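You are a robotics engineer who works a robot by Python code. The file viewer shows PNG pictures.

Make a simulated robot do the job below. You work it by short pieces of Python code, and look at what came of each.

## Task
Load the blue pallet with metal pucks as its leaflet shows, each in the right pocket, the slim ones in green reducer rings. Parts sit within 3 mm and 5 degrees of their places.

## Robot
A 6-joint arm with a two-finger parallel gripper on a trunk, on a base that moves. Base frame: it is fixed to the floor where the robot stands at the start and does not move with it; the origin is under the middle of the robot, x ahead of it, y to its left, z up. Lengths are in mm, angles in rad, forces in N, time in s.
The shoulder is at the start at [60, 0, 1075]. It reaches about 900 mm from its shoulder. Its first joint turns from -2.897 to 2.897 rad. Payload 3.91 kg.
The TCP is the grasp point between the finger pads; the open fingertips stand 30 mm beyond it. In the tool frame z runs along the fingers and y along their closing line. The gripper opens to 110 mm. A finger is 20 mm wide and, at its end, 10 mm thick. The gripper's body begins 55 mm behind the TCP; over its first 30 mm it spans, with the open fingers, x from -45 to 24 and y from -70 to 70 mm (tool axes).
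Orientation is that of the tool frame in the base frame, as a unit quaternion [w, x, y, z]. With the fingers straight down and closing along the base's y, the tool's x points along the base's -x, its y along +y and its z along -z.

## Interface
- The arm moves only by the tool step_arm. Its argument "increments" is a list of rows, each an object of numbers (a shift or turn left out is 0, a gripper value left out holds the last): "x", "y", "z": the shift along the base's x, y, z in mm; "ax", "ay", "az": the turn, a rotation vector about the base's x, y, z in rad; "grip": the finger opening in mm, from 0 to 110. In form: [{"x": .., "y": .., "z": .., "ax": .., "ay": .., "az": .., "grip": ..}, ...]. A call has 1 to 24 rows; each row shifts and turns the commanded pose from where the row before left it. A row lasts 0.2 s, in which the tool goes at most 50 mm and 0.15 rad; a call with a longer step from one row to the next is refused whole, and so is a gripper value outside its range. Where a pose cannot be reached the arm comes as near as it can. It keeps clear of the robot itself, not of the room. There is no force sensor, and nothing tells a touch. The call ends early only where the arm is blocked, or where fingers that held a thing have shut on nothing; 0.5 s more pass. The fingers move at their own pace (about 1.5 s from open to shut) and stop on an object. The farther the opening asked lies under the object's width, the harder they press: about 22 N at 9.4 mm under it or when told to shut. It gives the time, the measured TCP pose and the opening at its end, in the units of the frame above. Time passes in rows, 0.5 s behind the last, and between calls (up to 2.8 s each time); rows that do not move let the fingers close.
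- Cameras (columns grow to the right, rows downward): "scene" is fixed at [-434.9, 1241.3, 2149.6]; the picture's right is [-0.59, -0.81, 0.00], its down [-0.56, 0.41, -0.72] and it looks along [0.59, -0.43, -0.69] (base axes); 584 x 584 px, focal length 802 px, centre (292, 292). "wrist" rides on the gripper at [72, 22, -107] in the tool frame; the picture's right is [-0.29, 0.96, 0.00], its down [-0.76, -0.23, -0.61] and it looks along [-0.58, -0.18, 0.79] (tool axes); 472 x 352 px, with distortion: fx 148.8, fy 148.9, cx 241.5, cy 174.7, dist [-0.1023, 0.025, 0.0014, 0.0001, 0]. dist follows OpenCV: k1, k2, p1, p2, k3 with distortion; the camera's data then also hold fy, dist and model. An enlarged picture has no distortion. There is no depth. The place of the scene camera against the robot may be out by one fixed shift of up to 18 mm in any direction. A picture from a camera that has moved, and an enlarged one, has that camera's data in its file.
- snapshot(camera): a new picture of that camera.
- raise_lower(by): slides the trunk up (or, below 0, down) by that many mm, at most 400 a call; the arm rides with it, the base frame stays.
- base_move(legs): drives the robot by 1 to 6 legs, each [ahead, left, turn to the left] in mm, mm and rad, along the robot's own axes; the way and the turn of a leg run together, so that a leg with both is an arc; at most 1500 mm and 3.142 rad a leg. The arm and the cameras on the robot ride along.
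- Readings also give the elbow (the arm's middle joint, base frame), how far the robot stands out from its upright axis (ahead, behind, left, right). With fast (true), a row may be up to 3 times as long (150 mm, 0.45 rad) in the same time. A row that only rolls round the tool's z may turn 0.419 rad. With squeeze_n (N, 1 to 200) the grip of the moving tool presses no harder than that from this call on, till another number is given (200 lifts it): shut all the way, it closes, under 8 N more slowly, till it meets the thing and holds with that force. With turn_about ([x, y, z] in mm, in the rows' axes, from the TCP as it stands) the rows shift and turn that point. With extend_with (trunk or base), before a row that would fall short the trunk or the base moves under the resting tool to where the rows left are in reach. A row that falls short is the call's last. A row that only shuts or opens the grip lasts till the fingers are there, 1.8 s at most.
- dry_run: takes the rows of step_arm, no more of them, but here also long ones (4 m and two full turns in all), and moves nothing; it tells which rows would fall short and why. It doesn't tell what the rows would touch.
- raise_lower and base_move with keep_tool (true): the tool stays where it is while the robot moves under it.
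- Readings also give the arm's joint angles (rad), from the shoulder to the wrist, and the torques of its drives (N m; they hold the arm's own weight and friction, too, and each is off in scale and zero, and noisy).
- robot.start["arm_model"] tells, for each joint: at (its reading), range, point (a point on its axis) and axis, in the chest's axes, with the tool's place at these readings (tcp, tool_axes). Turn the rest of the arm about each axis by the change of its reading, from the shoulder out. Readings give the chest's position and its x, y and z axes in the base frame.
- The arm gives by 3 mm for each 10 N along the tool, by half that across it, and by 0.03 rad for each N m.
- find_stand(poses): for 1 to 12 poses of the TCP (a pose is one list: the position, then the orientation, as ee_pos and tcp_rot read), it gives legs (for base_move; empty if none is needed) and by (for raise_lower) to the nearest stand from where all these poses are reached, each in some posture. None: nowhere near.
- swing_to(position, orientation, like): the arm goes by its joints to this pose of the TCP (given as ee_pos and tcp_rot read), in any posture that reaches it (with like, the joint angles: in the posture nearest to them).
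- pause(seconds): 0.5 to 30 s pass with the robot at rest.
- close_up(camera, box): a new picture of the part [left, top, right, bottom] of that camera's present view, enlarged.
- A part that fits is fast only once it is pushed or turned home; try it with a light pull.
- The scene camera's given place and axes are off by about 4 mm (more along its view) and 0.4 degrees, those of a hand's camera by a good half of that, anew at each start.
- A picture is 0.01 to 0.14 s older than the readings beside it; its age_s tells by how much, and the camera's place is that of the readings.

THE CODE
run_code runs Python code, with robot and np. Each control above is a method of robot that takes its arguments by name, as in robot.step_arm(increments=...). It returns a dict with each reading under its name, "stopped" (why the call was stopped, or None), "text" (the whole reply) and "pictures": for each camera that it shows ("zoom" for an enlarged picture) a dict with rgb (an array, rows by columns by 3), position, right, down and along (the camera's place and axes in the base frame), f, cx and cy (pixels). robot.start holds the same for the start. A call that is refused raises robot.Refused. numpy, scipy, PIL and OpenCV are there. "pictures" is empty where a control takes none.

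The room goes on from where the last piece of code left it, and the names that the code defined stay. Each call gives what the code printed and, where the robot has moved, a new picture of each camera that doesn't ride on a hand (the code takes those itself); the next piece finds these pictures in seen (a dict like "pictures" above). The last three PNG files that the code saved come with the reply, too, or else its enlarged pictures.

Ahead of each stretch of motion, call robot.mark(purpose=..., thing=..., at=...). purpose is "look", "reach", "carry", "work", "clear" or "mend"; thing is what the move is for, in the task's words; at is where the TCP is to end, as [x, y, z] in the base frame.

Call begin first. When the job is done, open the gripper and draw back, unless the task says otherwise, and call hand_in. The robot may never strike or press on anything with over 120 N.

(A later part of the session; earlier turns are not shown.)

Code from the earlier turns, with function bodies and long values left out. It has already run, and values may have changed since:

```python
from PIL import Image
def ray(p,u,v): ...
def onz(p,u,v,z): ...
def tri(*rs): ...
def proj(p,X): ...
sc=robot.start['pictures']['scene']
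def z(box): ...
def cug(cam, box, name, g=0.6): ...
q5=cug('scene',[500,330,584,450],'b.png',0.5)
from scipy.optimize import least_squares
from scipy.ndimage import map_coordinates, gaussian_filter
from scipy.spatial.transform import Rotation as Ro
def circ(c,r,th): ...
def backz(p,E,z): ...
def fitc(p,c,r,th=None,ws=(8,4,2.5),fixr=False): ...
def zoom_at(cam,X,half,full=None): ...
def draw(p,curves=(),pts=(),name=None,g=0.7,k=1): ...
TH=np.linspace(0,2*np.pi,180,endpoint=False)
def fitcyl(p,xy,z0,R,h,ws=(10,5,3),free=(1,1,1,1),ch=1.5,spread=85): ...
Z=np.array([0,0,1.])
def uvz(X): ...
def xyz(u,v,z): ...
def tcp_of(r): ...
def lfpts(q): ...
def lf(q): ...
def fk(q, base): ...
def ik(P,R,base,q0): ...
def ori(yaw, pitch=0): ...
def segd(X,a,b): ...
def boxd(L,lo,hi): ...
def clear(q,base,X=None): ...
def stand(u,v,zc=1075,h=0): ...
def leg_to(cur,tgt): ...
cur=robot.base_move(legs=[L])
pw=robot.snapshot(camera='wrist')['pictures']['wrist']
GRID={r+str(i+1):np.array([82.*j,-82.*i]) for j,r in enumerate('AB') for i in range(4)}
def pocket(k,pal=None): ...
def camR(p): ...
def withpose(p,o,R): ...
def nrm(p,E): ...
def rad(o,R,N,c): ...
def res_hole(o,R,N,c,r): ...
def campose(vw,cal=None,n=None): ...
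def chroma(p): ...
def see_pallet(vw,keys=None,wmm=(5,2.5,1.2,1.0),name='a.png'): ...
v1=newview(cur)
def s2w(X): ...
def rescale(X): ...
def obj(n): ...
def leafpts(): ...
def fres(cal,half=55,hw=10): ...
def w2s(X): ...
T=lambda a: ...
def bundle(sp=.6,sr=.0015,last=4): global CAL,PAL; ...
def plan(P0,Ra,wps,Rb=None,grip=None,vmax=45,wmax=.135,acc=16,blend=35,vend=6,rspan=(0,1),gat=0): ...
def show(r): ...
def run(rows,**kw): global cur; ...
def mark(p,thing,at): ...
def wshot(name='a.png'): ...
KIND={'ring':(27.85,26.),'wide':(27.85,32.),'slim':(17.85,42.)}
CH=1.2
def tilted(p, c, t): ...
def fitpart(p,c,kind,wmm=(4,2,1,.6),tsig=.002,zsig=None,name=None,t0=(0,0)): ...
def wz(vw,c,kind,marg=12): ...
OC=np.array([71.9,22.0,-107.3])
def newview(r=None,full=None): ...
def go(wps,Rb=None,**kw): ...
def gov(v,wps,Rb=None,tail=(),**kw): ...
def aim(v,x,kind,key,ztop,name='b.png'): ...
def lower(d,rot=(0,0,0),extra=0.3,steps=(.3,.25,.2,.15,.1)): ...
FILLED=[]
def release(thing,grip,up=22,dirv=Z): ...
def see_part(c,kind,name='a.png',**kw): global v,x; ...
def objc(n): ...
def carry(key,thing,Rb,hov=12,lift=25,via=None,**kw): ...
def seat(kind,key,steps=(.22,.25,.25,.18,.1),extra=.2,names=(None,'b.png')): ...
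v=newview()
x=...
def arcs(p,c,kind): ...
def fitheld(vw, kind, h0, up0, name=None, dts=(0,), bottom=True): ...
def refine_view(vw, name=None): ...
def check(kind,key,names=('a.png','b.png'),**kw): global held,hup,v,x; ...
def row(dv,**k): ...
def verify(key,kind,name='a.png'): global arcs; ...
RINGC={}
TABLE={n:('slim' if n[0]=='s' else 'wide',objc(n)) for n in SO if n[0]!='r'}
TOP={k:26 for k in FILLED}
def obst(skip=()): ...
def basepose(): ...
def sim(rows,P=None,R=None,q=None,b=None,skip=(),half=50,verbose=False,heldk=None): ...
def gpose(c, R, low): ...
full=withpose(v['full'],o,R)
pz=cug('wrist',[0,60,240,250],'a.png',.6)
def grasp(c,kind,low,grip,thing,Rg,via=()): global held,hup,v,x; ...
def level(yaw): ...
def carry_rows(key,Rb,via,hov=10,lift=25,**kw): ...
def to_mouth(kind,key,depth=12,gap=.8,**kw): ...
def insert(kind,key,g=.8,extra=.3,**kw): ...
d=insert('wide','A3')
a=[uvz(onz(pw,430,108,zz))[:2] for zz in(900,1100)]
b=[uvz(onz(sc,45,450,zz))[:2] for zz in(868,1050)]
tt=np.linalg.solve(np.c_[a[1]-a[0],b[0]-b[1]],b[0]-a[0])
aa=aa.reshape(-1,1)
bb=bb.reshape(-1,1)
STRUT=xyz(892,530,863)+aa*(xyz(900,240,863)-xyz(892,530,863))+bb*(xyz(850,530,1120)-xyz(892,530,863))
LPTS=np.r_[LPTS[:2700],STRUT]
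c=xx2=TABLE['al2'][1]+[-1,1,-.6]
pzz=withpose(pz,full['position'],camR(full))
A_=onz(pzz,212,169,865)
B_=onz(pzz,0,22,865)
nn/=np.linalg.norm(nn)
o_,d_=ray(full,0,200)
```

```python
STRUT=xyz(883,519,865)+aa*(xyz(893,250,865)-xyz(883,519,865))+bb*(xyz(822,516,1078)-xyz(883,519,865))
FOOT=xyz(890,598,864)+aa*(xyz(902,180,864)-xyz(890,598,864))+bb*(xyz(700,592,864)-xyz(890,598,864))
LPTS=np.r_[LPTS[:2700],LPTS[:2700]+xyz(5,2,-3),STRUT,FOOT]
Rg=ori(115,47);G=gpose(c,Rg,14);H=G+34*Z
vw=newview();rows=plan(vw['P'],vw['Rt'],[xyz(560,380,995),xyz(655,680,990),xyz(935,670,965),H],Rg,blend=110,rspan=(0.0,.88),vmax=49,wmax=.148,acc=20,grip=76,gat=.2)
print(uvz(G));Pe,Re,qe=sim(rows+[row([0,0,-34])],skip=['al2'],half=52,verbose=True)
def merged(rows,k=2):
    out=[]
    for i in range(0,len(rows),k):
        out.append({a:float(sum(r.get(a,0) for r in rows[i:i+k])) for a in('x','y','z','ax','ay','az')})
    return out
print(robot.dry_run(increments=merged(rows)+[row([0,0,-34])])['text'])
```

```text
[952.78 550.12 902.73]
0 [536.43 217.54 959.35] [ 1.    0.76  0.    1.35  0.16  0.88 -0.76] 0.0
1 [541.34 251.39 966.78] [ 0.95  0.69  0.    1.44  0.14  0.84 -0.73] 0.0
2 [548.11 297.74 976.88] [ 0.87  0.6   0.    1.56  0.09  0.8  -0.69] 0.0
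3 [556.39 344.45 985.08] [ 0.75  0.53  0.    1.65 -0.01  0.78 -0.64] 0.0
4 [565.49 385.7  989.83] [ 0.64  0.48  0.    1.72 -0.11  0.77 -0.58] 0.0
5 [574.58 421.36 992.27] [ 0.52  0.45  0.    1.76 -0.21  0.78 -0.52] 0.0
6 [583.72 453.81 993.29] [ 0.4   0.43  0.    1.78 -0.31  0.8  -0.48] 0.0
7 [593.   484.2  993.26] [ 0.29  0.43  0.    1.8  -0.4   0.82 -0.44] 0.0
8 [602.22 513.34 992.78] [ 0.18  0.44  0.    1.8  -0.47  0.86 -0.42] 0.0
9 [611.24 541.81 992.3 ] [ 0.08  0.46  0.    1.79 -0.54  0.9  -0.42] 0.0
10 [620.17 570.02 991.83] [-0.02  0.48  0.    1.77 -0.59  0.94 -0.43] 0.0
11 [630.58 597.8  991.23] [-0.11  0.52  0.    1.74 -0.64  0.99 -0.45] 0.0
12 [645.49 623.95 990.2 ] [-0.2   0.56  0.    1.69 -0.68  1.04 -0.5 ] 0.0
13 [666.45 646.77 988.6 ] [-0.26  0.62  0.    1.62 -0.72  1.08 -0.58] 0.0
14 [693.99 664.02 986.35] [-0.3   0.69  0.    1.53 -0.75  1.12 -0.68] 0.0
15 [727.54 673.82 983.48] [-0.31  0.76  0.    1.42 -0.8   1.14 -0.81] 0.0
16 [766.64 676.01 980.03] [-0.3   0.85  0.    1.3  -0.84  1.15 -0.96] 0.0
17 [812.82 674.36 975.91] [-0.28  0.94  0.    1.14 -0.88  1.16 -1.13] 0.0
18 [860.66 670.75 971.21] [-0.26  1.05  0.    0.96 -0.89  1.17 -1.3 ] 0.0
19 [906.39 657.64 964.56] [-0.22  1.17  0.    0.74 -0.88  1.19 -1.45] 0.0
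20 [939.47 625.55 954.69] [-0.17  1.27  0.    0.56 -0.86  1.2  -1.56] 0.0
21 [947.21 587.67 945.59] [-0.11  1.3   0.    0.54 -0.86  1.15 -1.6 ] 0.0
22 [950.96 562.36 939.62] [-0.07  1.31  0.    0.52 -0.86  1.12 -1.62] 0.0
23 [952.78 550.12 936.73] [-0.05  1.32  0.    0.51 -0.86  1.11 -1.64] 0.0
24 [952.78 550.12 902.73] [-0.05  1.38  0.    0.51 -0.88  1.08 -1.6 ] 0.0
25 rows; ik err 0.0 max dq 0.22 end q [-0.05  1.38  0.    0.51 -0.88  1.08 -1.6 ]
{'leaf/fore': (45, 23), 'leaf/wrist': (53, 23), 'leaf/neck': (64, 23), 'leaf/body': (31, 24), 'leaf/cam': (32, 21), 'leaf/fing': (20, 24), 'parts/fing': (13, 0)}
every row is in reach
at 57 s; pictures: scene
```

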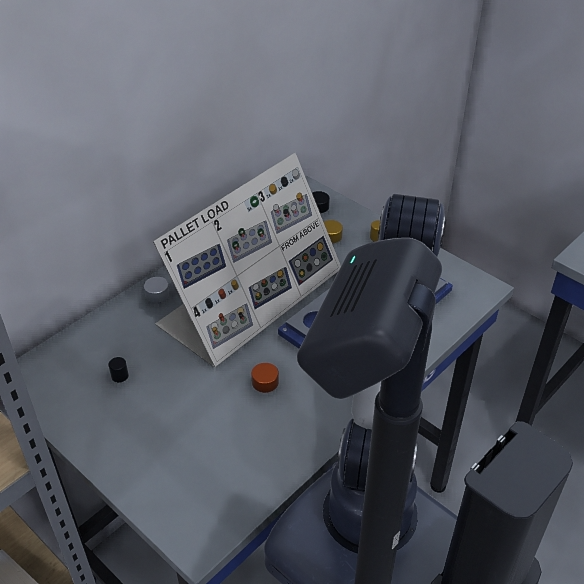

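```python
mark('reach','wide silver puck',G)
run(rows)
c=see_part(c,'wide');wshot('b.png');print(clear(np.array(cur['joint angles']),basepose()))
_=cug('scene',[50,170,250,370],'c.png',.7)
```

```text
t 61.8 P [831.1, 722.0, 937.6] q [0.178, 0.816, -0.42, 0.356] open 75.8 J [-0.049, 1.309, 0.0, 0.532, -0.859, 1.096, -1.627] T [-0.18, -25.05, -1.02, -6.66, -0.76, -0.01, -0.05] chest [42.3, 678.0, 1074.8]  
wide fit [845.9  705.33 860.19] tilt mrad [-0.64 -0.17] in 104/122 rms 0.10
moved [ 3.54 -0.18 -0.77] TCP [832.43 721.37 937.08]
{'fore': 46, 'wrist': 52, 'neck': 62, 'body': 39, 'cam': 36, 'fing': 32}
at 62 s; pictures: scene, a.png, b.png, c.png
```

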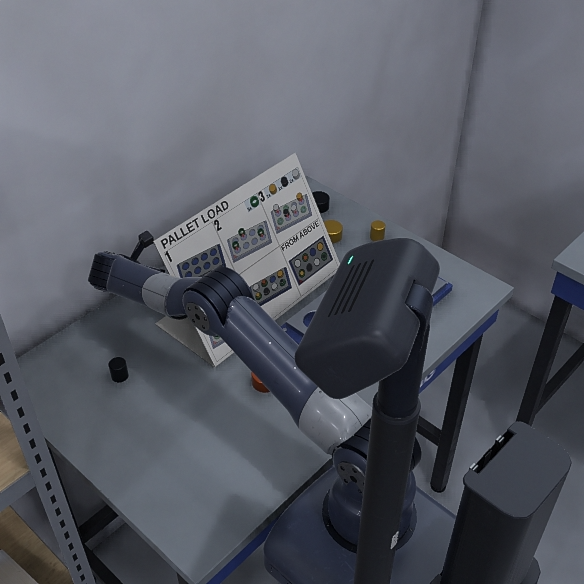

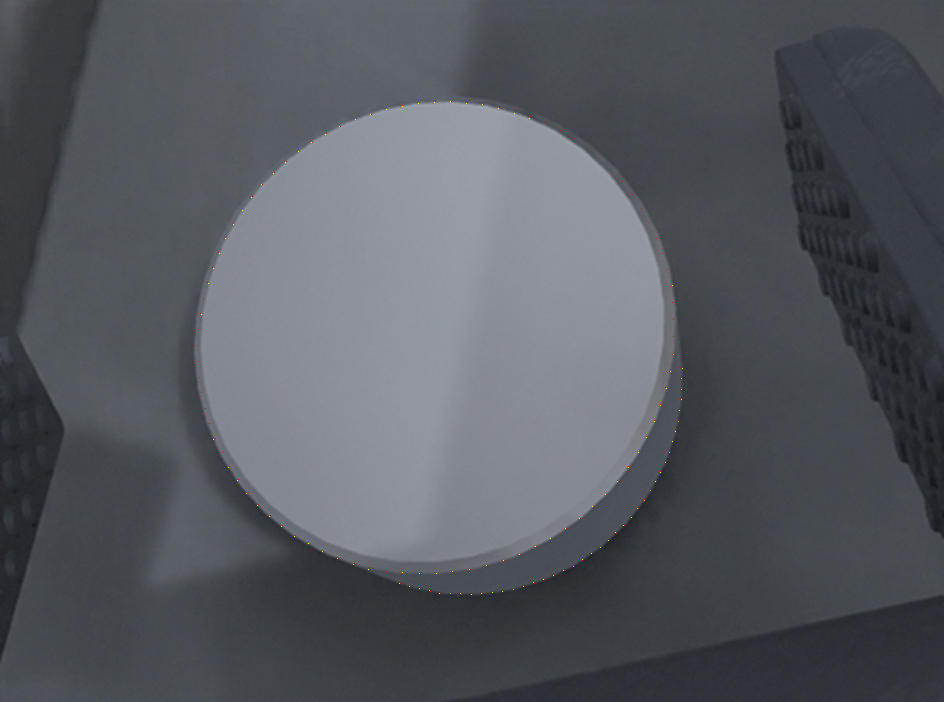

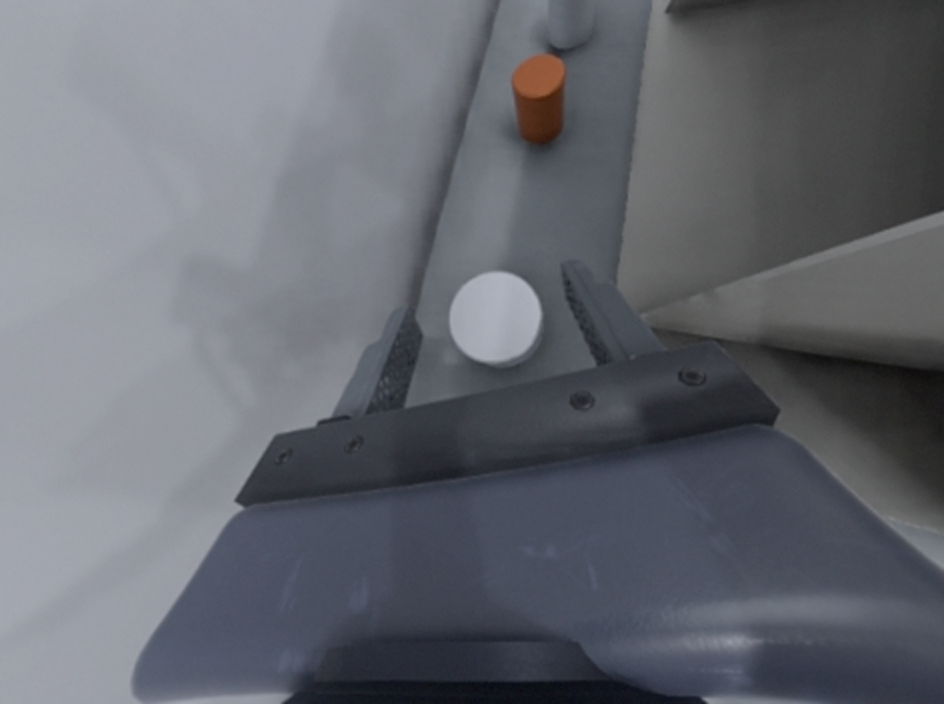

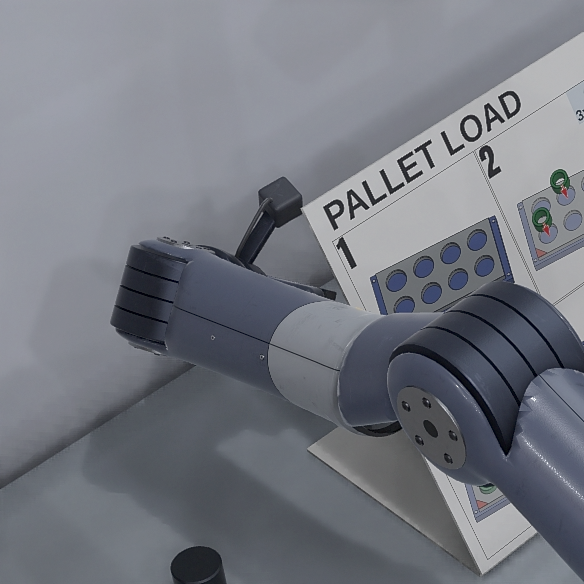

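```python
from scipy.signal import find_peaks
def cands(p,c,r,th,w,minstr=.7,K=3):
    im=p.setdefault('_g',gaussian_filter(255*(p['rgb']/255.)**0.7,(1,1,0)))
    P=proj(p,circ(c,r,th));T=proj(p,circ(c,r,th+1e-3))-P;T/=np.linalg.norm(T,axis=1)[:,None]
    N=np.stack([T[:,1],-T[:,0]],-1);s=np.arange(-w,w+.01,.25);out=[];H,Wd=im.shape[:2]
    for Pi,Ni,Ti in zip(P,N,T):
        Q=Pi+s[:,None]*Ni
        if Q.min()<4 or Q[:,0].max()>Wd-4 or Q[:,1].max()>H-4: continue
        pr=sum(np.stack([map_coordinates(im[...,k],[Q[:,1]-.5+j*Ti[1],Q[:,0]-.5+j*Ti[0]],order=1) for k in range(3)],-1) for j in(-2,0,2))/3
        g=np.linalg.norm(gaussian_filter(np.gradient(pr,.25,axis=0),(1.5,0)),axis=1);i,_=find_peaks(g,height=minstr,prominence=.3)
        if len(i): i=i[np.argsort(-g[i])][:K];out.append(Q[np.resize(i,K)])
    return np.array(out).reshape(-1,K,2)
def fit2(p,tow,q0,prior,kind,starts,bottom=True,name=None,ch=None):
    Rr,h=KIND[kind];ch=CH if ch is None else ch;o=np.array(p['position'])
    p.setdefault('_g',gaussian_filter(255*(p['rgb']/255.)**0.7,(.7,.7,0)))
    def groups(x,w):
        pt=tilted(p,x[:3],x[3:]);dd=x[:2]-pt['position'][:2];a=np.arctan2(dd[1],dd[0]);D=np.linalg.norm(dd);k=p['f']/((x[:3]-o)@p['along'])
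        C=cands(pt,x[:3]+(h-ch/2)*Z,Rr-ch/2,TH[::2],(w+.8)*k);G=[(C,h-ch,Rr),(C,h,Rr-ch)]
        if bottom and D>Rr+3:
            sp=np.arccos(Rr/D)*.95;G.append((cands(pt,x[:3]+ch*Z,Rr,a+np.pi+np.linspace(-sp,sp,50),w*k,K=2),ch,Rr))
        return [g for g in G if len(g[0])]
    def f(q,G,pts=False):
        x=tow(q);pt=tilted(p,x[:3],x[3:]);out=[];E=[]
        for C,dz,r in G:
            e=(np.linalg.norm(backz(pt,C.reshape(-1,2),x[2]+dz)[:,:2]-x[:2],axis=1)-r).reshape(len(C),-1);i=np.abs(e).argmin(1);out.append(e[np.arange(len(C)),i]);E.append(C[np.arange(len(C)),i])
        return (np.concatenate(out),np.concatenate(E)) if pts else np.concatenate(out)
    def opt(q,G,fss):
        for fs in fss:
            def g(q): r=f(q,G)/fs;return np.r_[r/np.sqrt(1+r*r)*.7,prior(q)]
            q=least_squares(g,q,x_scale=[1,1,1,.02,.02],max_nfev=25).x
        return q
    best=None
    for s in starts:
        q=np.array(q0)+s;G=groups(tow(q),2.2);q=opt(q,G,(.6,.25,.12));sc_=np.exp(-(f(q,G)/.12)**2).sum()-.5*(prior(q)**2).sum()
        if best is None or sc_>best[0]: best=(sc_,q)
    q=best[1];G=groups(tow(q),.8);q=opt(q,G,(.15,));r,E=f(q,G,True);ok=np.abs(r)<.2;x=tow(q)
    print(kind,'fit2',x[:3],'tilt mrad',x[3:]*1000,'in %d/%d rms %.3f'%(ok.sum(),len(r),r[ok].std()))
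    if name: draw(tilted(p,x[:3],x[3:]),[circ(x[:3]+dz*Z,r_,TH[::2]) for _,dz,r_ in G],[E[ok]],name,k=2)
    return q
def fitpart2(p,c,kind,tsig=.002,**kw):
    e=c+KIND[kind][1]*Z-p['position'];e/=np.linalg.norm(e)
    st=[np.r_[e*k+np.array(l),0,0] for k,l in((0,(0,0,0)),(-2,(.6,0,0)),(2,(-.6,0,0)),(0,(0,.8,0)),(0,(0,-.8,0)))]
    return fit2(p,lambda q:q,np.r_[c,0,0],lambda q:q[3:]/tsig,kind,st,**kw)
p=wz(v,c,'wide',7)
for ch in(1.0,1.2,1.35,1.5): xx=fitpart2(p,c,'wide',ch=ch,name='a.png' if ch==1.2 else None)
c0=TABLE['scu'][1];xx=fitpart(wz(v,c0,'slim'),c0,'slim',wmm=(6,3,1.5,.8));xx=fitpart2(wz(v,xx[:3],'slim',7),xx[:3],'slim',name='b.png');print(uvz(xx[:3]))
```

```text
wide fit2 [845.9  705.25 861.17] tilt mrad [-0.01 -0.41] in 209/230 rms 0.090
wide fit2 [845.81 705.28 861.79] tilt mrad [-0.19 -1.51] in 212/230 rms 0.033
wide fit2 [845.75 705.32 862.24] tilt mrad [-0.56 -1.88] in 213/230 rms 0.071
wide fit2 [845.72 705.34 862.57] tilt mrad [-0.03 -0.82] in 172/230 rms 0.078
slim fit [881.28 545.71 861.82] tilt mrad [-1.71 -1.9 ] in 102/123 rms 0.08
slim fit2 [881.23 545.81 861.92] tilt mrad [-1.87 -2.75] in 174/222 rms 0.065
[968.37 369.77 861.92]
at 62 s; pictures: a.png, b.png
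```

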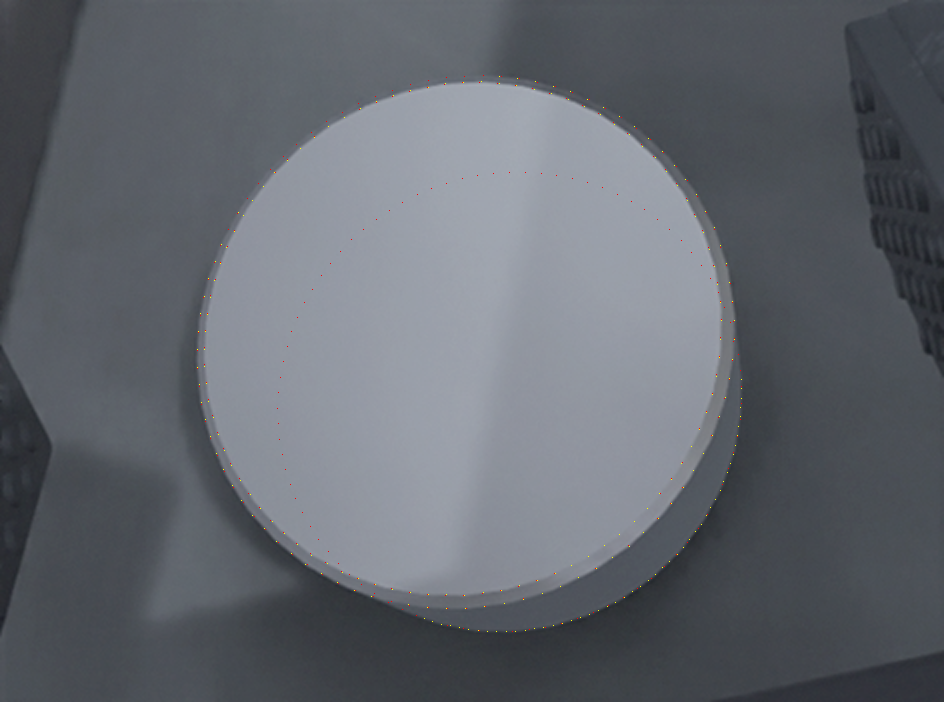

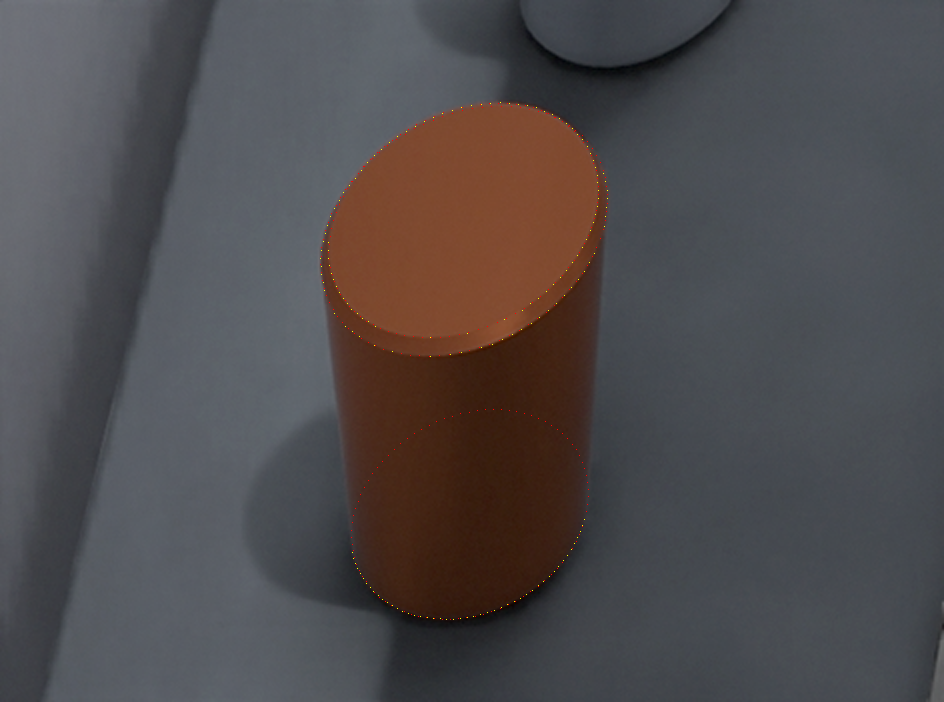

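```python
TABLE['scu']=('slim',np.r_[(xx[:2]+TABLE['scu'][1][:2])/2,861.3])
def see_part(c,kind,name='a.png'):
    global v,x
    v=newview();x=fitpart(wz(v,c,kind),c,kind,wmm=(5,2.5),zsig=1);x=fitpart2(wz(v,x[:3],kind,7),x[:3],kind,name=name);print('moved',x[:3]-c,'TCP',v['P']);return x[:3].copy()
def fitheld(vw,kind,h0,up0,name=None,dts=(0,),bottom=True):
    Rt=Ro.from_rotvec(vw['n'][3:]).as_matrix()@vw['Rt'];P=vw['P']+vw['n'][:3]
    p=wz(vw,P+Rt@h0,kind,marg=7);hh=KIND[kind][1]
    def up(q): u=Rt@(Ro.from_rotvec([0,q[3],0]).apply(up0)+[0,q[4],0]);return u/np.linalg.norm(u)
    def tow(q):
        u=up(q);t=np.cross(Z,u);t*=np.arcsin(np.linalg.norm(t))/max(np.linalg.norm(t),1e-9);return np.r_[P+Rt@q[:3]-hh*u,t[:2]]
    q0=np.r_[h0+hh*up0,0,0];e=q0[:3]-OC;e/=np.linalg.norm(e)
    st=[np.r_[e*k,dt,0] for dt in dts for k in((0,-1.5,1.5) if dt==0 else (0,))]
    q=fit2(p,tow,q0,lambda q:np.array([(q[1]-.35)/.5,(q[4]+up0[1])/.004,q[3]/.1]),kind,st,bottom,name)
    x=tow(q);print('turned',round(q[3]*1000,1));return x,(x[:3]-P)@Rt,up(q)@Rt
ok=grasp(c,'wide',14,40,'wide silver puck',Rg);print(ok)
P=v['P'];rows,H=carry_rows('B1',level(105),[P+45*Z,xyz(938,675,965),xyz(660,680,990)],lift=35,blend=90,rspan=(.4,.9),acc=18)
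sim(rows,skip=['al2'],half=40,heldk='wide',verbose=True);print(robot.dry_run(increments=merged(rows))['text'])
```

```text
wide fit [846.15 705.48 859.97] tilt mrad [-0.13  0.04] in 93/129 rms 0.11
wide fit2 [845.73 705.36 861.88] tilt mrad [-0.01 -1.13] in 215/230 rms 0.038
moved [-0.16  0.03  1.69] TCP [832.43 721.37 937.08]
4 rows
t 64.5 P [835.1, 718.1, 903.9] q [0.18, 0.816, -0.419, 0.356] open 55.2 J [-0.044, 1.372, 0.0, 0.508, -0.874, 1.07, -1.597] T [-0.28, -26.37, -0.96, -6.22, -0.88, -0.02, 0.07] chest [42.4, 678.0, 1074.8]  
wide fit2 [843.83 703.37 862.32] tilt mrad [ 1.25 -1.47] in 207/230 rms 0.043
turned -0.2
held [-18.51   0.42  40.71]
True
0 [954.34 547.22 917.84] [-0.04  1.35  0.    0.51 -0.87  1.08 -1.62] 0.0
1 [952.69 560.11 943.4 ] [-0.06  1.31  0.    0.52 -0.86  1.12 -1.63] 0.0
2 [947.24 602.76 955.63] [-0.13  1.28  0.    0.53 -0.85  1.17 -1.6 ] 0.0
3 [932.5  645.53 962.04] [-0.2   1.25  0.    0.59 -0.86  1.21 -1.53] 0.0
4 [894.55 670.06 968.24] [-0.25  1.13  0.    0.81 -0.89  1.18 -1.42] 0.0
5 [849.04 676.58 973.  ] [-0.28  1.01  0.    1.04 -0.92  1.14 -1.3 ] 0.0
6 [802.87 677.43 977.15] [-0.3   0.9   0.    1.24 -0.95  1.1  -1.2 ] 0.0
7 [756.69 678.26 981.3 ] [-0.33  0.8   0.    1.42 -0.98  1.07 -1.11] 0.0
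8 [710.91 673.8  985.2 ] [-0.35  0.72  0.    1.58 -0.99  1.06 -1.03] 0.0
9 [671.71 650.36 987.69] [-0.33  0.63  0.    1.72 -1.02  1.03 -0.96] 0.0
10 [650.35 609.69 987.85] [-0.25  0.58  0.    1.81 -1.06  0.98 -0.94] 0.0
11 [642.06 564.13 986.64] [-0.14  0.57  0.    1.85 -1.12  0.93 -0.95] 0.0
12 [634.97 518.32 985.32] [-0.02  0.56  0.    1.88 -1.18  0.87 -0.96] 0.0
13 [627.88 472.52 983.99] [ 0.11  0.56  0.    1.88 -1.24  0.8  -0.99] 0.0
14 [620.99 427.96 981.34] [ 0.23  0.57  0.    1.88 -1.31  0.73 -1.01] 0.0
15 [615.71 393.86 974.79] [ 0.32  0.59  0.    1.87 -1.38  0.67 -1.01] 0.0
16 [613.79 381.49 958.04] [ 0.36  0.64  0.    1.86 -1.46  0.64 -0.95] 0.0
17 [613.79 381.49 946.35] [ 0.36  0.67  0.    1.86 -1.51  0.64 -0.89] 0.0
18 rows; ik err 0.0 max dq 0.23 end q [ 0.36  0.67  0.    1.86 -1.51  0.64 -0.89]
{'leaf/fore': (42, 0), 'leaf/wrist': (57, 0), 'leaf/neck': (67, 1), 'leaf/body': (33, 0), 'leaf/cam': (36, 1), 'leaf/fing': (39, 0), 'leaf/held': (40, 7), 'parts/body': (57, 17), 'parts/fing': (16, 17), 'parts/held': (10, 17)}
every row is in reach
at 65 s; pictures: scene, c.png
```

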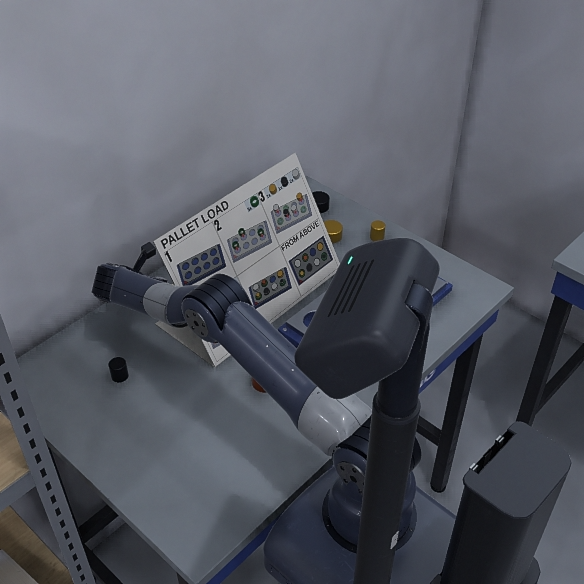

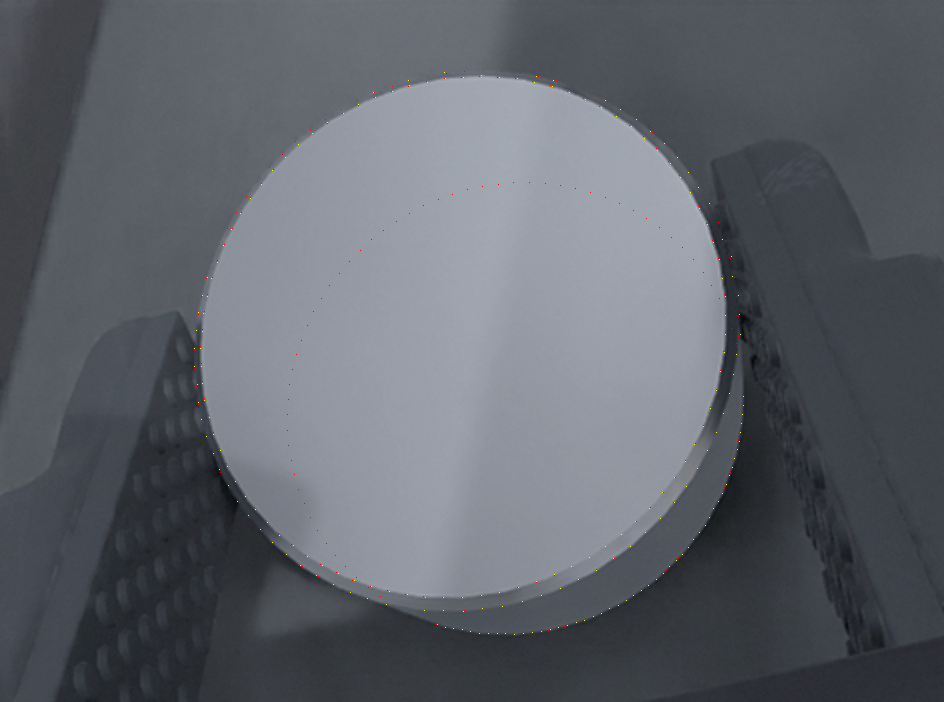

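```python
mark('carry','wide silver puck to pocket B1',H-22*Z)
run(rows);d=check('wide','B1',dts=(-.03,0,.03));pwB=wshot('c.png');vB=v
```

```text
t 68.5 P [531.1, 492.0, 945.7] q [0.208, 0.778, -0.488, 0.337] open 55.2 J [0.356, 0.667, 0.0, 1.862, -1.496, 0.634, -0.899] T [-0.86, -16.26, -0.89, -3.82, -0.42, 0.83, -0.05] chest [43.7, 677.8, 1074.0]  
A2:67/0.13 B3:85/0.10 B4:68/0.09 n [-0.29 -0.31  0.53] [ 1.58 -2.68 -0.15]
outer A1:13/+0.01 A2:90/+0.02 A3:52/+0.04 B1:36/+0.02 B2:57/-0.01 B3:87/+0.03 n [ 0.02 -0.03  0.28] [-0.41 -0.04 -1.2 ]
wide fit2 [537.72 474.83 904.02] tilt mrad [4.8  2.97] in 222/230 rms 0.053
turned -0.6
to floor [  0.2   -0.03 -20.97] (along closing -0.17, across 0.12) held [-18.49   0.44  40.72] was [-18.51   0.42  40.71]
at 69 s; pictures: scene, a.png, b.png, c.png
```

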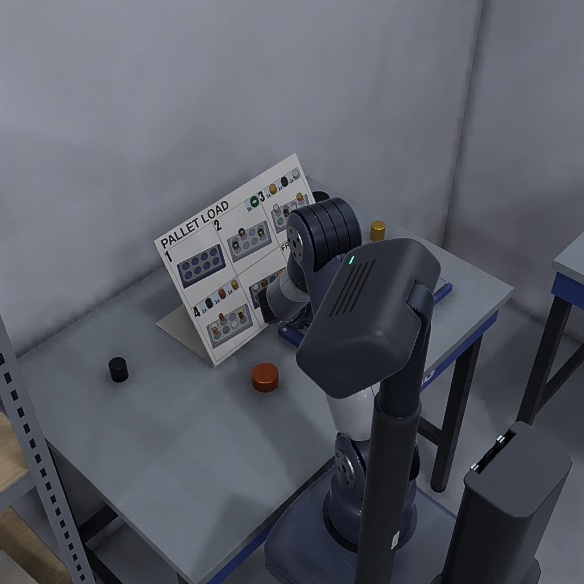

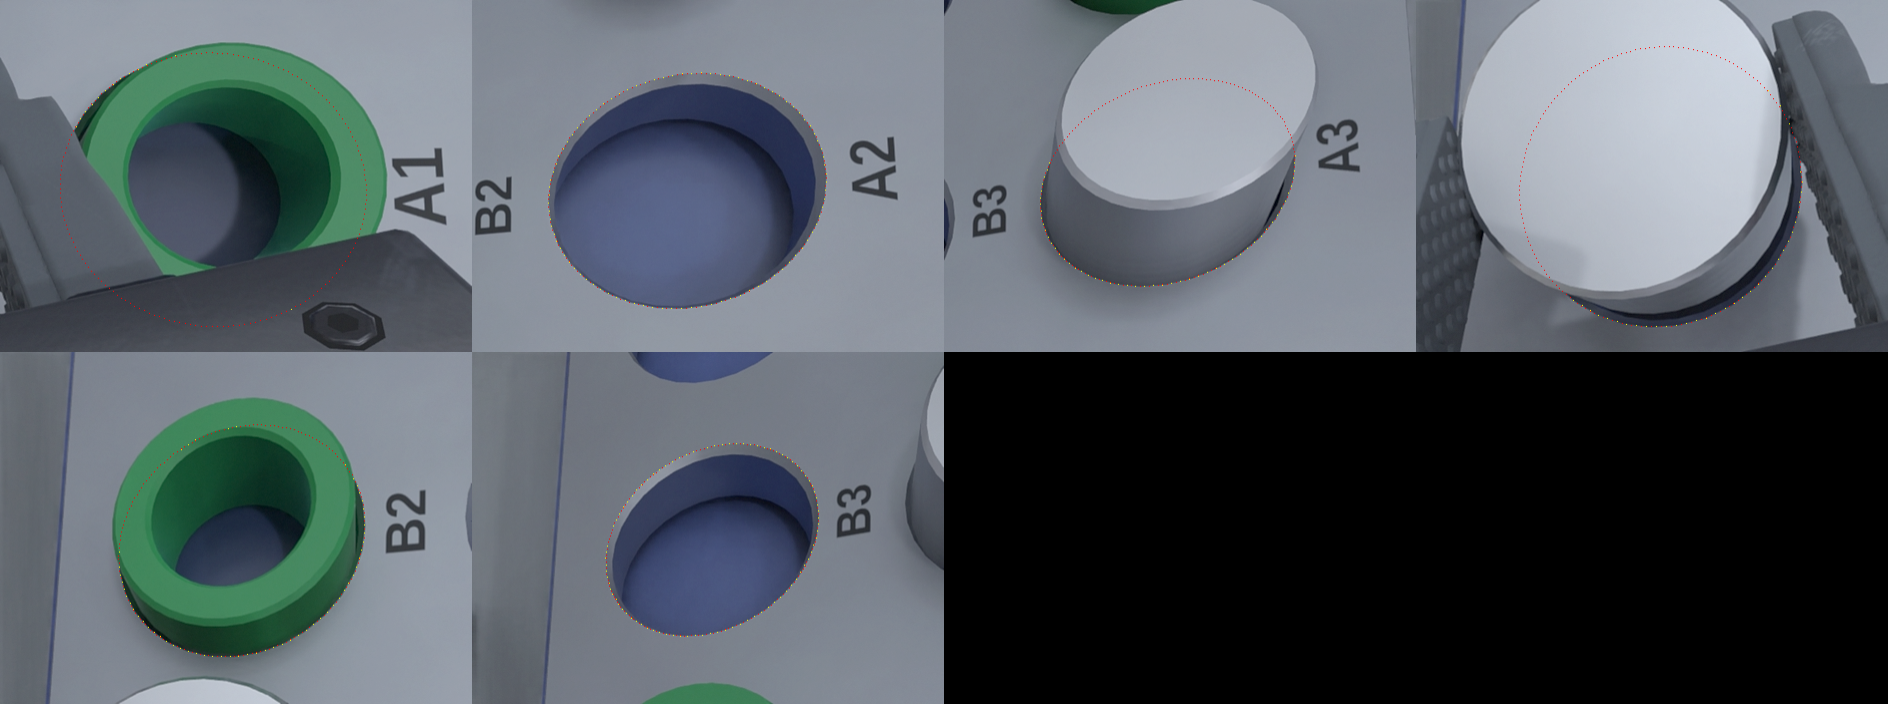

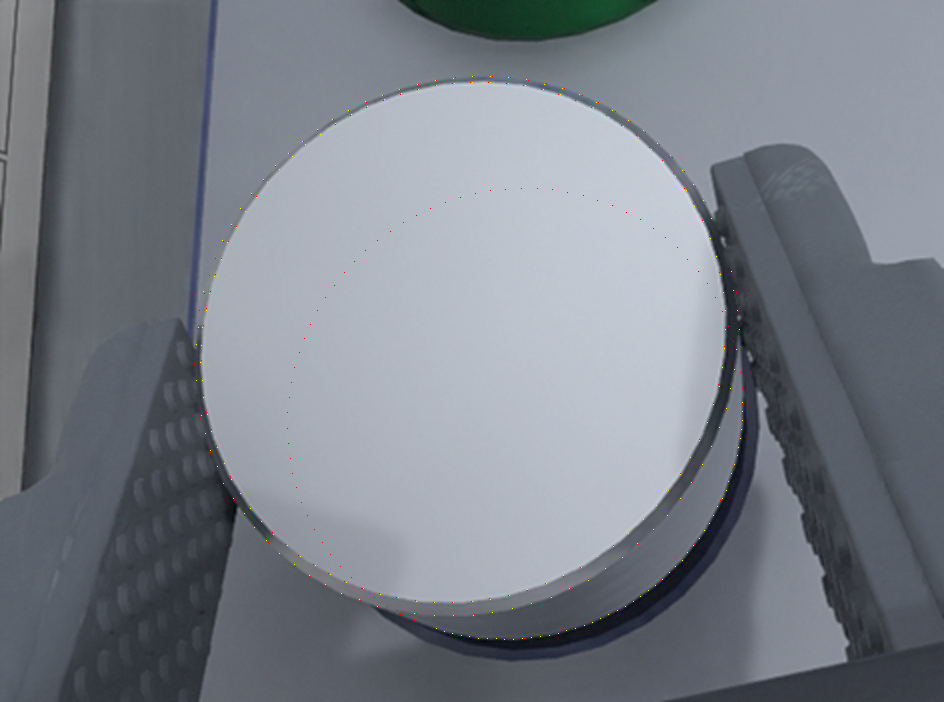

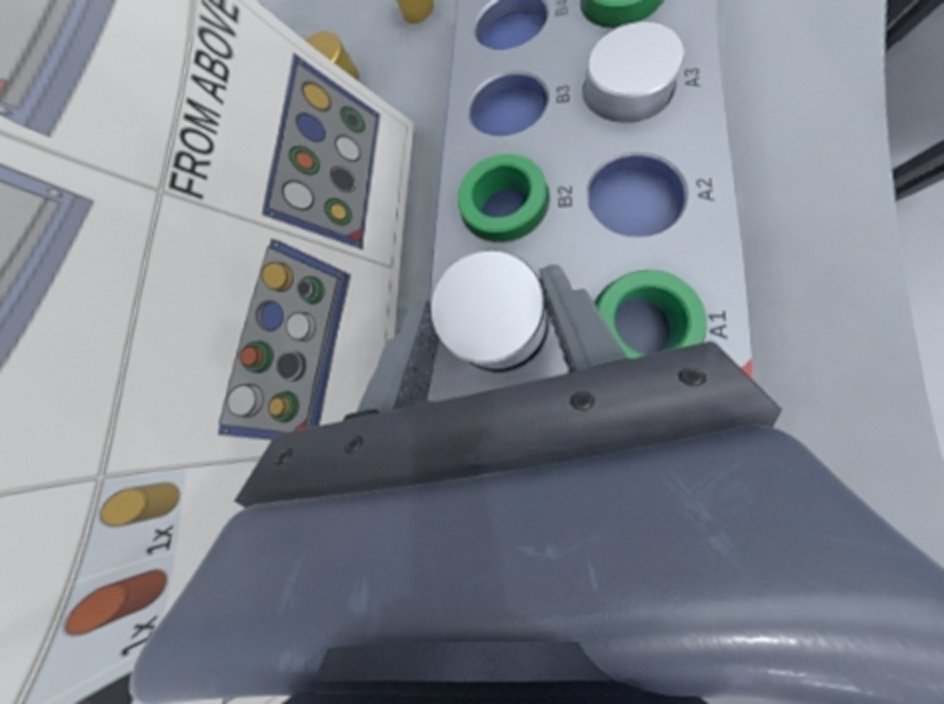

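```python
def verify(key,kind,name='a.png',vw=None):
    if vw is None: vw=newview();see_pallet(vw,[k for k in GRID if k not in FILLED],name=None);refine_view(vw)
    c=pocket(key)-12.6*Z;xx=fitpart2(wz(vw,c,kind,7),c,kind,tsig=.02,bottom=False,name=name)
    print('==',key,kind,'off its place by',xx[:3]-(pocket(key)-12*Z));return xx
_=verify('A3','wide',None,v);RINGC['B2']=verify('B2','ring',None,v);RINGC['A1']=verify('A1','ring',None,v)
d=to_mouth('wide','B1')
if np.linalg.norm(d[:2])<.7: d=insert('wide','B1')
```

```text
wide fit2 [490.08 298.59 881.74] tilt mrad [-2.4  -0.97] in 133/178 rms 0.059
== A3 wide off its place by [ 0.62  0.63 -1.32]
ring fit2 [553.96 394.91 881.42] tilt mrad [-1.91  0.19] in 162/180 rms 0.052
== B2 ring off its place by [ 0.06  0.54 -1.64]
ring fit2 [457.22 459.19 881.65] tilt mrad [ 0.17 -1.94] in 114/156 rms 0.058
== A1 ring off its place by [-0.28  0.37 -1.4 ]
t 69.2 P [532.0, 490.4, 939.4] q [0.208, 0.778, -0.488, 0.337] open 55.2 J [0.356, 0.688, 0.0, 1.862, -1.522, 0.632, -0.866] T [-0.61, -16.48, -0.88, -3.51, -0.55, 0.75, 0.02] chest [43.7, 677.8, 1074.0]  
A2:78/0.15 B3:85/0.11 n [-1.9  -1.23  0.25] [ 0.47 -5.74  4.01]
outer A1:14/-0.01 A2:90/+0.02 A3:52/+0.02 B1:37/+0.04 B2:54/-0.03 B3:88/+0.02 n [-0.84 -0.63  0.5 ] [-0.66  0.24 -1.08]
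wide fit2 [537.86 474.71 896.7 ] tilt mrad [5.18 3.76] in 217/230 rms 0.048
turned -0.1
to floor [  0.06   0.09 -13.64] (along closing -0.09, across -0.05) held [-18.51   0.45  40.72] was [-18.49   0.44  40.72]
t 70.3 P [531.8, 491.6, 925.5] q [0.208, 0.778, -0.488, 0.337] open 55.2 J [0.358, 0.723, 0.0, 1.862, -1.571, 0.628, -0.808] T [0.45, -15.82, -0.81, -3.66, -0.66, 0.96, 0.07] chest [43.6, 678.0, 1074.0]  
A2:79/0.14 B3:87/0.09 n [-0.48 -0.52 -0.93] [-0.19 -3.31  2.  ]
outer A1:20/-0.00 A2:90/+0.02 A3:53/+0.04 B1:42/-0.01 B2:52/-0.01 B3:88/+0.01 n [ 0.25 -0.03 -0.6 ] [-0.36  0.74 -1.83]
wide fit2 [538.04 474.54 883.68] tilt mrad [4.29 0.57] in 167/180 rms 0.051
turned 3.6
to floor [-0.11  0.26 -0.62] (along closing -0.01, across -0.28) held [-18.49   0.36  40.89] was [-18.51   0.45  40.72]
at 70 s; pictures: scene, a.png, b.png
```

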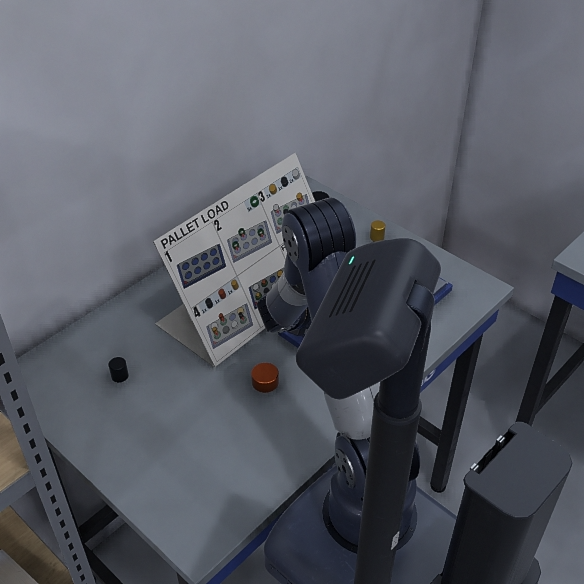

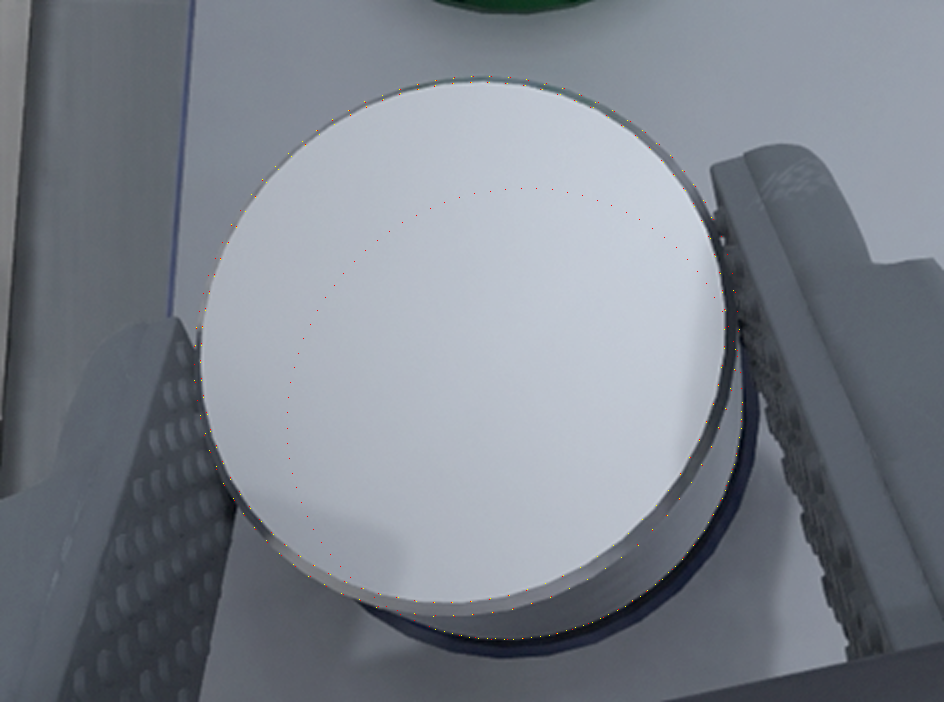

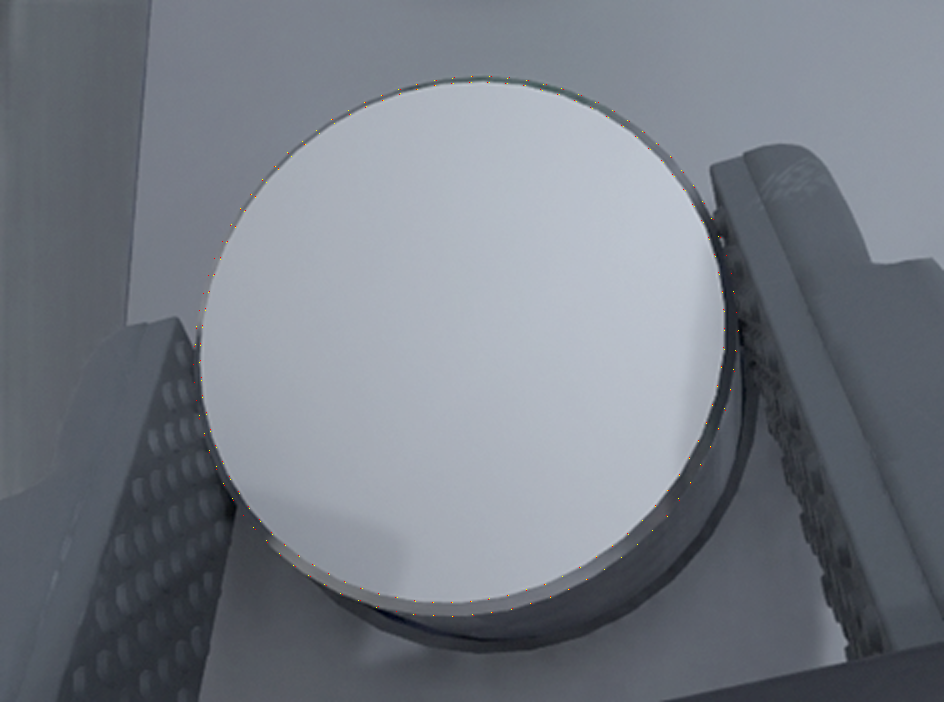

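```python
release('wide silver puck in B1',68,up=32);FILLED.append('B1');TOP['B1']=32;TABLE.pop('al2')
_=verify('B1','wide')
q6=cug('scene',[250,464,370,584],'b.png',.5)
draw(v1['full'],name='c.png',k=4,g=.5);Image.open('c.png').crop((200,0,1000,300)).save('c.png')
```

```text
t 72.0 P [531.8, 492.5, 957.5] q [0.209, 0.778, -0.488, 0.337] open 68.1 J [0.358, 0.639, 0.0, 1.859, -1.452, 0.635, -0.955] T [-0.59, -14.36, -0.94, -3.53, -0.43, 0.5, 0.04] chest [43.5, 677.8, 1074.0]  
A2:58/0.08 B3:85/0.11 B4:89/0.08 n [ 0.41 -0.14 -0.12] [ 1.13 -1.26 -0.32]
outer A1:8/-0.02 A2:90/+0.02 A3:52/+0.03 B1:46/+0.02 B2:53/-0.01 B3:85/+0.02 n [ 0.57  0.07 -0.16] [ 0.4  -0.01 -0.87]
wide fit2 [538.12 475.3  881.89] tilt mrad [-0.61 -0.65] in 179/180 rms 0.041
== B1 wide off its place by [ 0.2   0.5  -1.17]
at 72 s; pictures: scene, a.png, b.png, c.png
```

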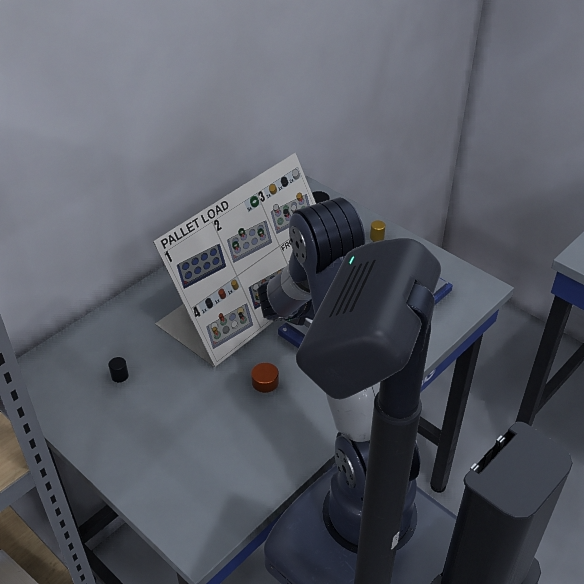

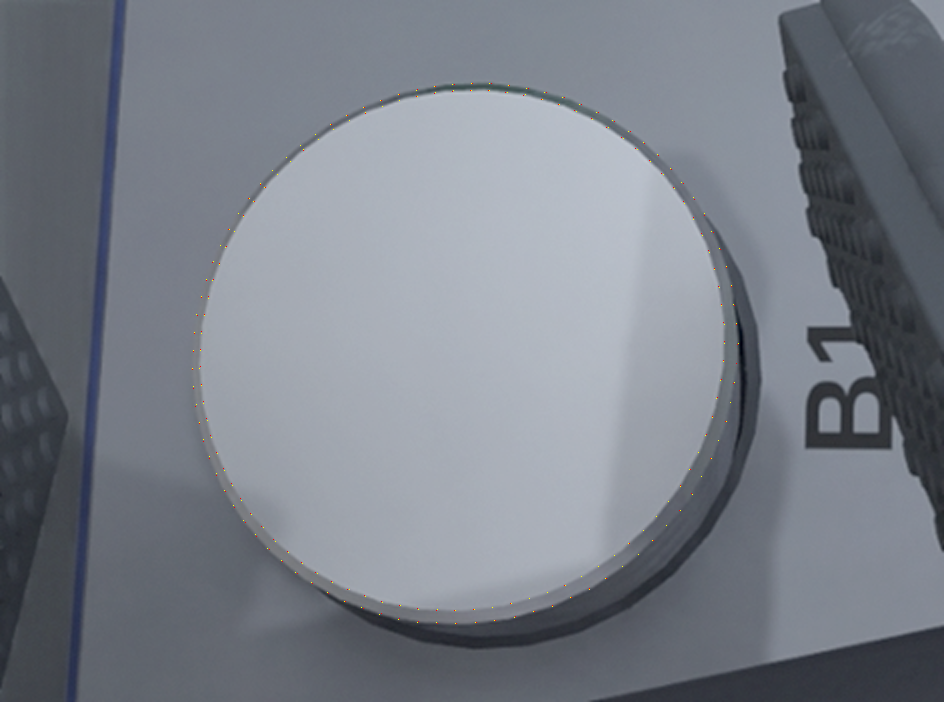

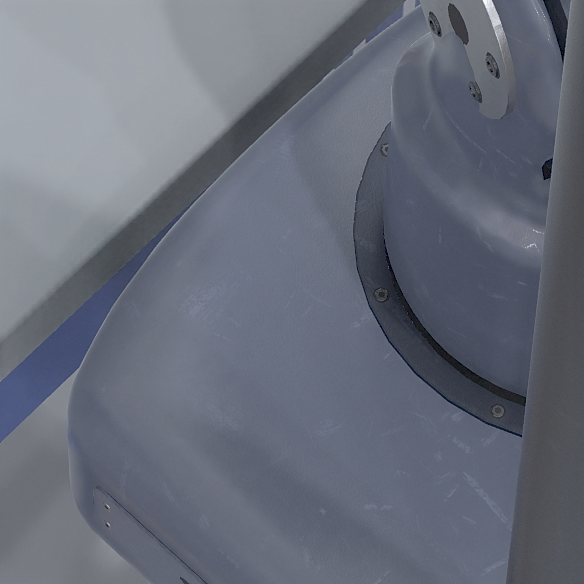

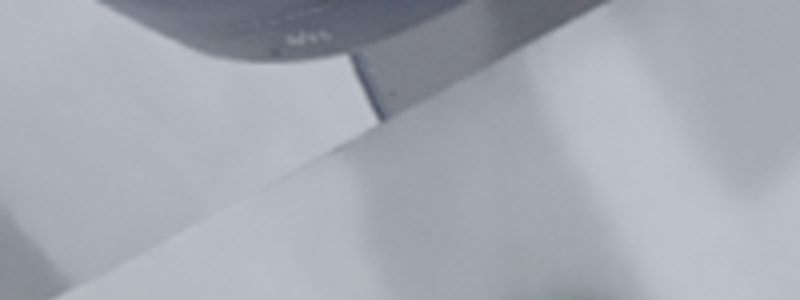

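```python
def rray(p,uv,b):
    o_,d_=ray(p,*uv);A=s2w(o_);B=s2w(o_+d_*1500);Rz=Ro.from_rotvec([0,0,-b[2]]);t=np.array([b[0],b[1],b[3]-1075])
    A=Rz.apply(A-t);B=Rz.apply(B-t);return A,(B-A)/np.linalg.norm(B-A)
b0=[0.5,0.7,0,1075];b1=basepose();print(b1)
for a_,b_ in[((431,269),(107,507)),((425,290),(108,524)),((425,251),(100,487))]: print(tri(rray(q5,a_,b0),rray(q6,b_,b1)))
def hit(r,ax,val): return r[0]+r[1]*(val-r[0][ax])/r[1][ax]
for yy in(130,140,150,160): print('side bottom',hit(rray(q5,(500,388),b0),1,yy),hit(rray(q6,(140,572),b1),1,yy))
for zz in(880,900,910,920): print('front top',hit(rray(q6,(300,98),b1),2,zz),hit(rray(q6,(350,60),b1),2,zz),hit(rray(q5,(580,8),b0),2,zz),'flange',[np.linalg.norm(hit(rray(q6,uv,b1),2,zz)[:2]-[60,0]).round(1) for uv in[(385,150),(381,295),(498,411)]])
cs=TABLE['scu'][1]
for uc in(260,280,300,320):
  for pitch in(-5,0,5,10):
    Rg=ori(0,pitch);G=gpose(cs,Rg,28);b=stand(uc,370,1150);q,e=ik(G,Rg,b,[0,1,0,1,0,1,0]);print(uc,pitch,q,round(e,1),clear(q,b))
```

```text
[43.5, 677.8, np.float64(0.18566738777432004), 1074.0]
(array([121.57, 177.7 , 871.16]), [0.7, 0.7])
(array([121.81, 176.91, 856.96]), [0.3, 0.3])
(array([127.5 , 175.54, 875.2 ]), [1.1, 1.1])
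side bottom [ 98.27 130.   780.05] [154.05 130.   708.76]
side bottom [ 93.48 140.   792.45] [143.8  140.   737.36]
side bottom [ 88.69 150.   804.85] [133.55 150.   765.97]
side bottom [ 83.9  160.   817.26] [123.29 160.   794.58]
front top [180.55  14.09 880.  ] [178.18 -11.33 880.  ] [181.74  13.75 880.  ] flange [np.float64(82.9), np.float64(69.7), np.float64(62.2)]
front top [172.    23.85 900.  ] [169.66  -1.16 900.  ] [172.09  32.98 900.  ] flange [np.float64(76.8), np.float64(73.1), np.float64(72.7)]
front top [167.72  28.73 910.  ] [165.4    3.92 910.  ] [167.27  42.6  910.  ] flange [np.float64(74.3), np.float64(75.5), np.float64(78.0)]
front top [163.44  33.61 920.  ] [161.15   9.   920.  ] [162.44  52.21 920.  ] flange [np.float64(72.3), np.float64(78.2), np.float64(83.4)]
260 -5 [-0.    1.25  0.    0.76 -0.    1.05  0.  ] 0.0 {'fore': -5, 'wrist': 36, 'neck': 50, 'body': 71, 'cam': 8, 'fing': 63}
260 0 [-0.    1.31  0.    0.63 -0.    1.2   0.  ] 0.0 {'fore': -4, 'wrist': 56, 'neck': 70, 'body': 78, 'cam': 19, 'fing': 62}
260 5 [-0.    1.39  0.    0.47 -0.    1.38  0.  ] 0.0 {'fore': -8, 'wrist': 76, 'neck': 89, 'body': 85, 'cam': 31, 'fing': 62}
260 10 [-0.    1.49  0.    0.25 -0.    1.57  0.  ] 0.0 {'fore': -21, 'wrist': 95, 'neck': 100, 'body': 92, 'cam': 44, 'fing': 62}
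280 -5 [-0.    1.19  0.    0.88 -0.    0.98  0.  ] 0.0 {'fore': 0, 'wrist': 36, 'neck': 50, 'body': 71, 'cam': 8, 'fing': 63}
280 0 [-0.    1.25  0.    0.76 -0.    1.13  0.  ] 0.0 {'fore': 3, 'wrist': 56, 'neck': 70, 'body': 78, 'cam': 19, 'fing': 62}
280 5 [-0.    1.31  0.    0.63 -0.    1.29  0.  ] 0.0 {'fore': 3, 'wrist': 76, 'neck': 89, 'body': 85, 'cam': 31, 'fing': 62}
280 10 [-0.    1.39  0.    0.47 -0.    1.46  0.  ] 0.0 {'fore': -4, 'wrist': 95, 'neck': 100, 'body': 92, 'cam': 44, 'fing': 62}
300 -5 [-0.    1.14  0.    0.99 -0.    0.92  0.  ] 0.0 {'fore': 5, 'wrist': 36, 'neck': 50, 'body': 71, 'cam': 8, 'fing': 63}
300 0 [-0.    1.19  0.    0.88 -0.    1.07  0.  ] 0.0 {'fore': 10, 'wrist': 56, 'neck': 70, 'body': 78, 'cam': 19, 'fing': 62}
300 5 [-0.    1.25  0.    0.76 -0.    1.22  0.  ] 0.0 {'fore': 12, 'wrist': 76, 'neck': 89, 'body': 85, 'cam': 31, 'fing': 62}
300 10 [-0.    1.31  0.    0.63 -0.    1.37  0.  ] 0.0 {'fore': 9, 'wrist': 95, 'neck': 100, 'body': 92, 'cam': 44, 'fing': 62}
320 -5 [-0.    1.1   0.    1.09 -0.    0.87  0.  ] 0.0 {'fore': 9, 'wrist': 36, 'neck': 50, 'body': 71, 'cam': 8, 'fing': 63}
320 0 [-0.    1.14  0.    0.99 -0.    1.01  0.  ] 0.0 {'fore': 15, 'wrist': 56, 'neck': 70, 'body': 78, 'cam': 19, 'fing': 62}
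320 5 [-0.    1.19  0.    0.88 -0.    1.15  0.  ] 0.0 {'fore': 19, 'wrist': 76, 'neck': 89, 'body': 85, 'cam': 31, 'fing': 62}
320 10 [-0.    1.25  0.    0.77 -0.    1.3   0.  ] 0.0 {'fore': 19, 'wrist': 95, 'neck': 100, 'body': 92, 'cam': 44, 'fing': 62}
at 72 s; pictures: none, as the robot has not moved
```

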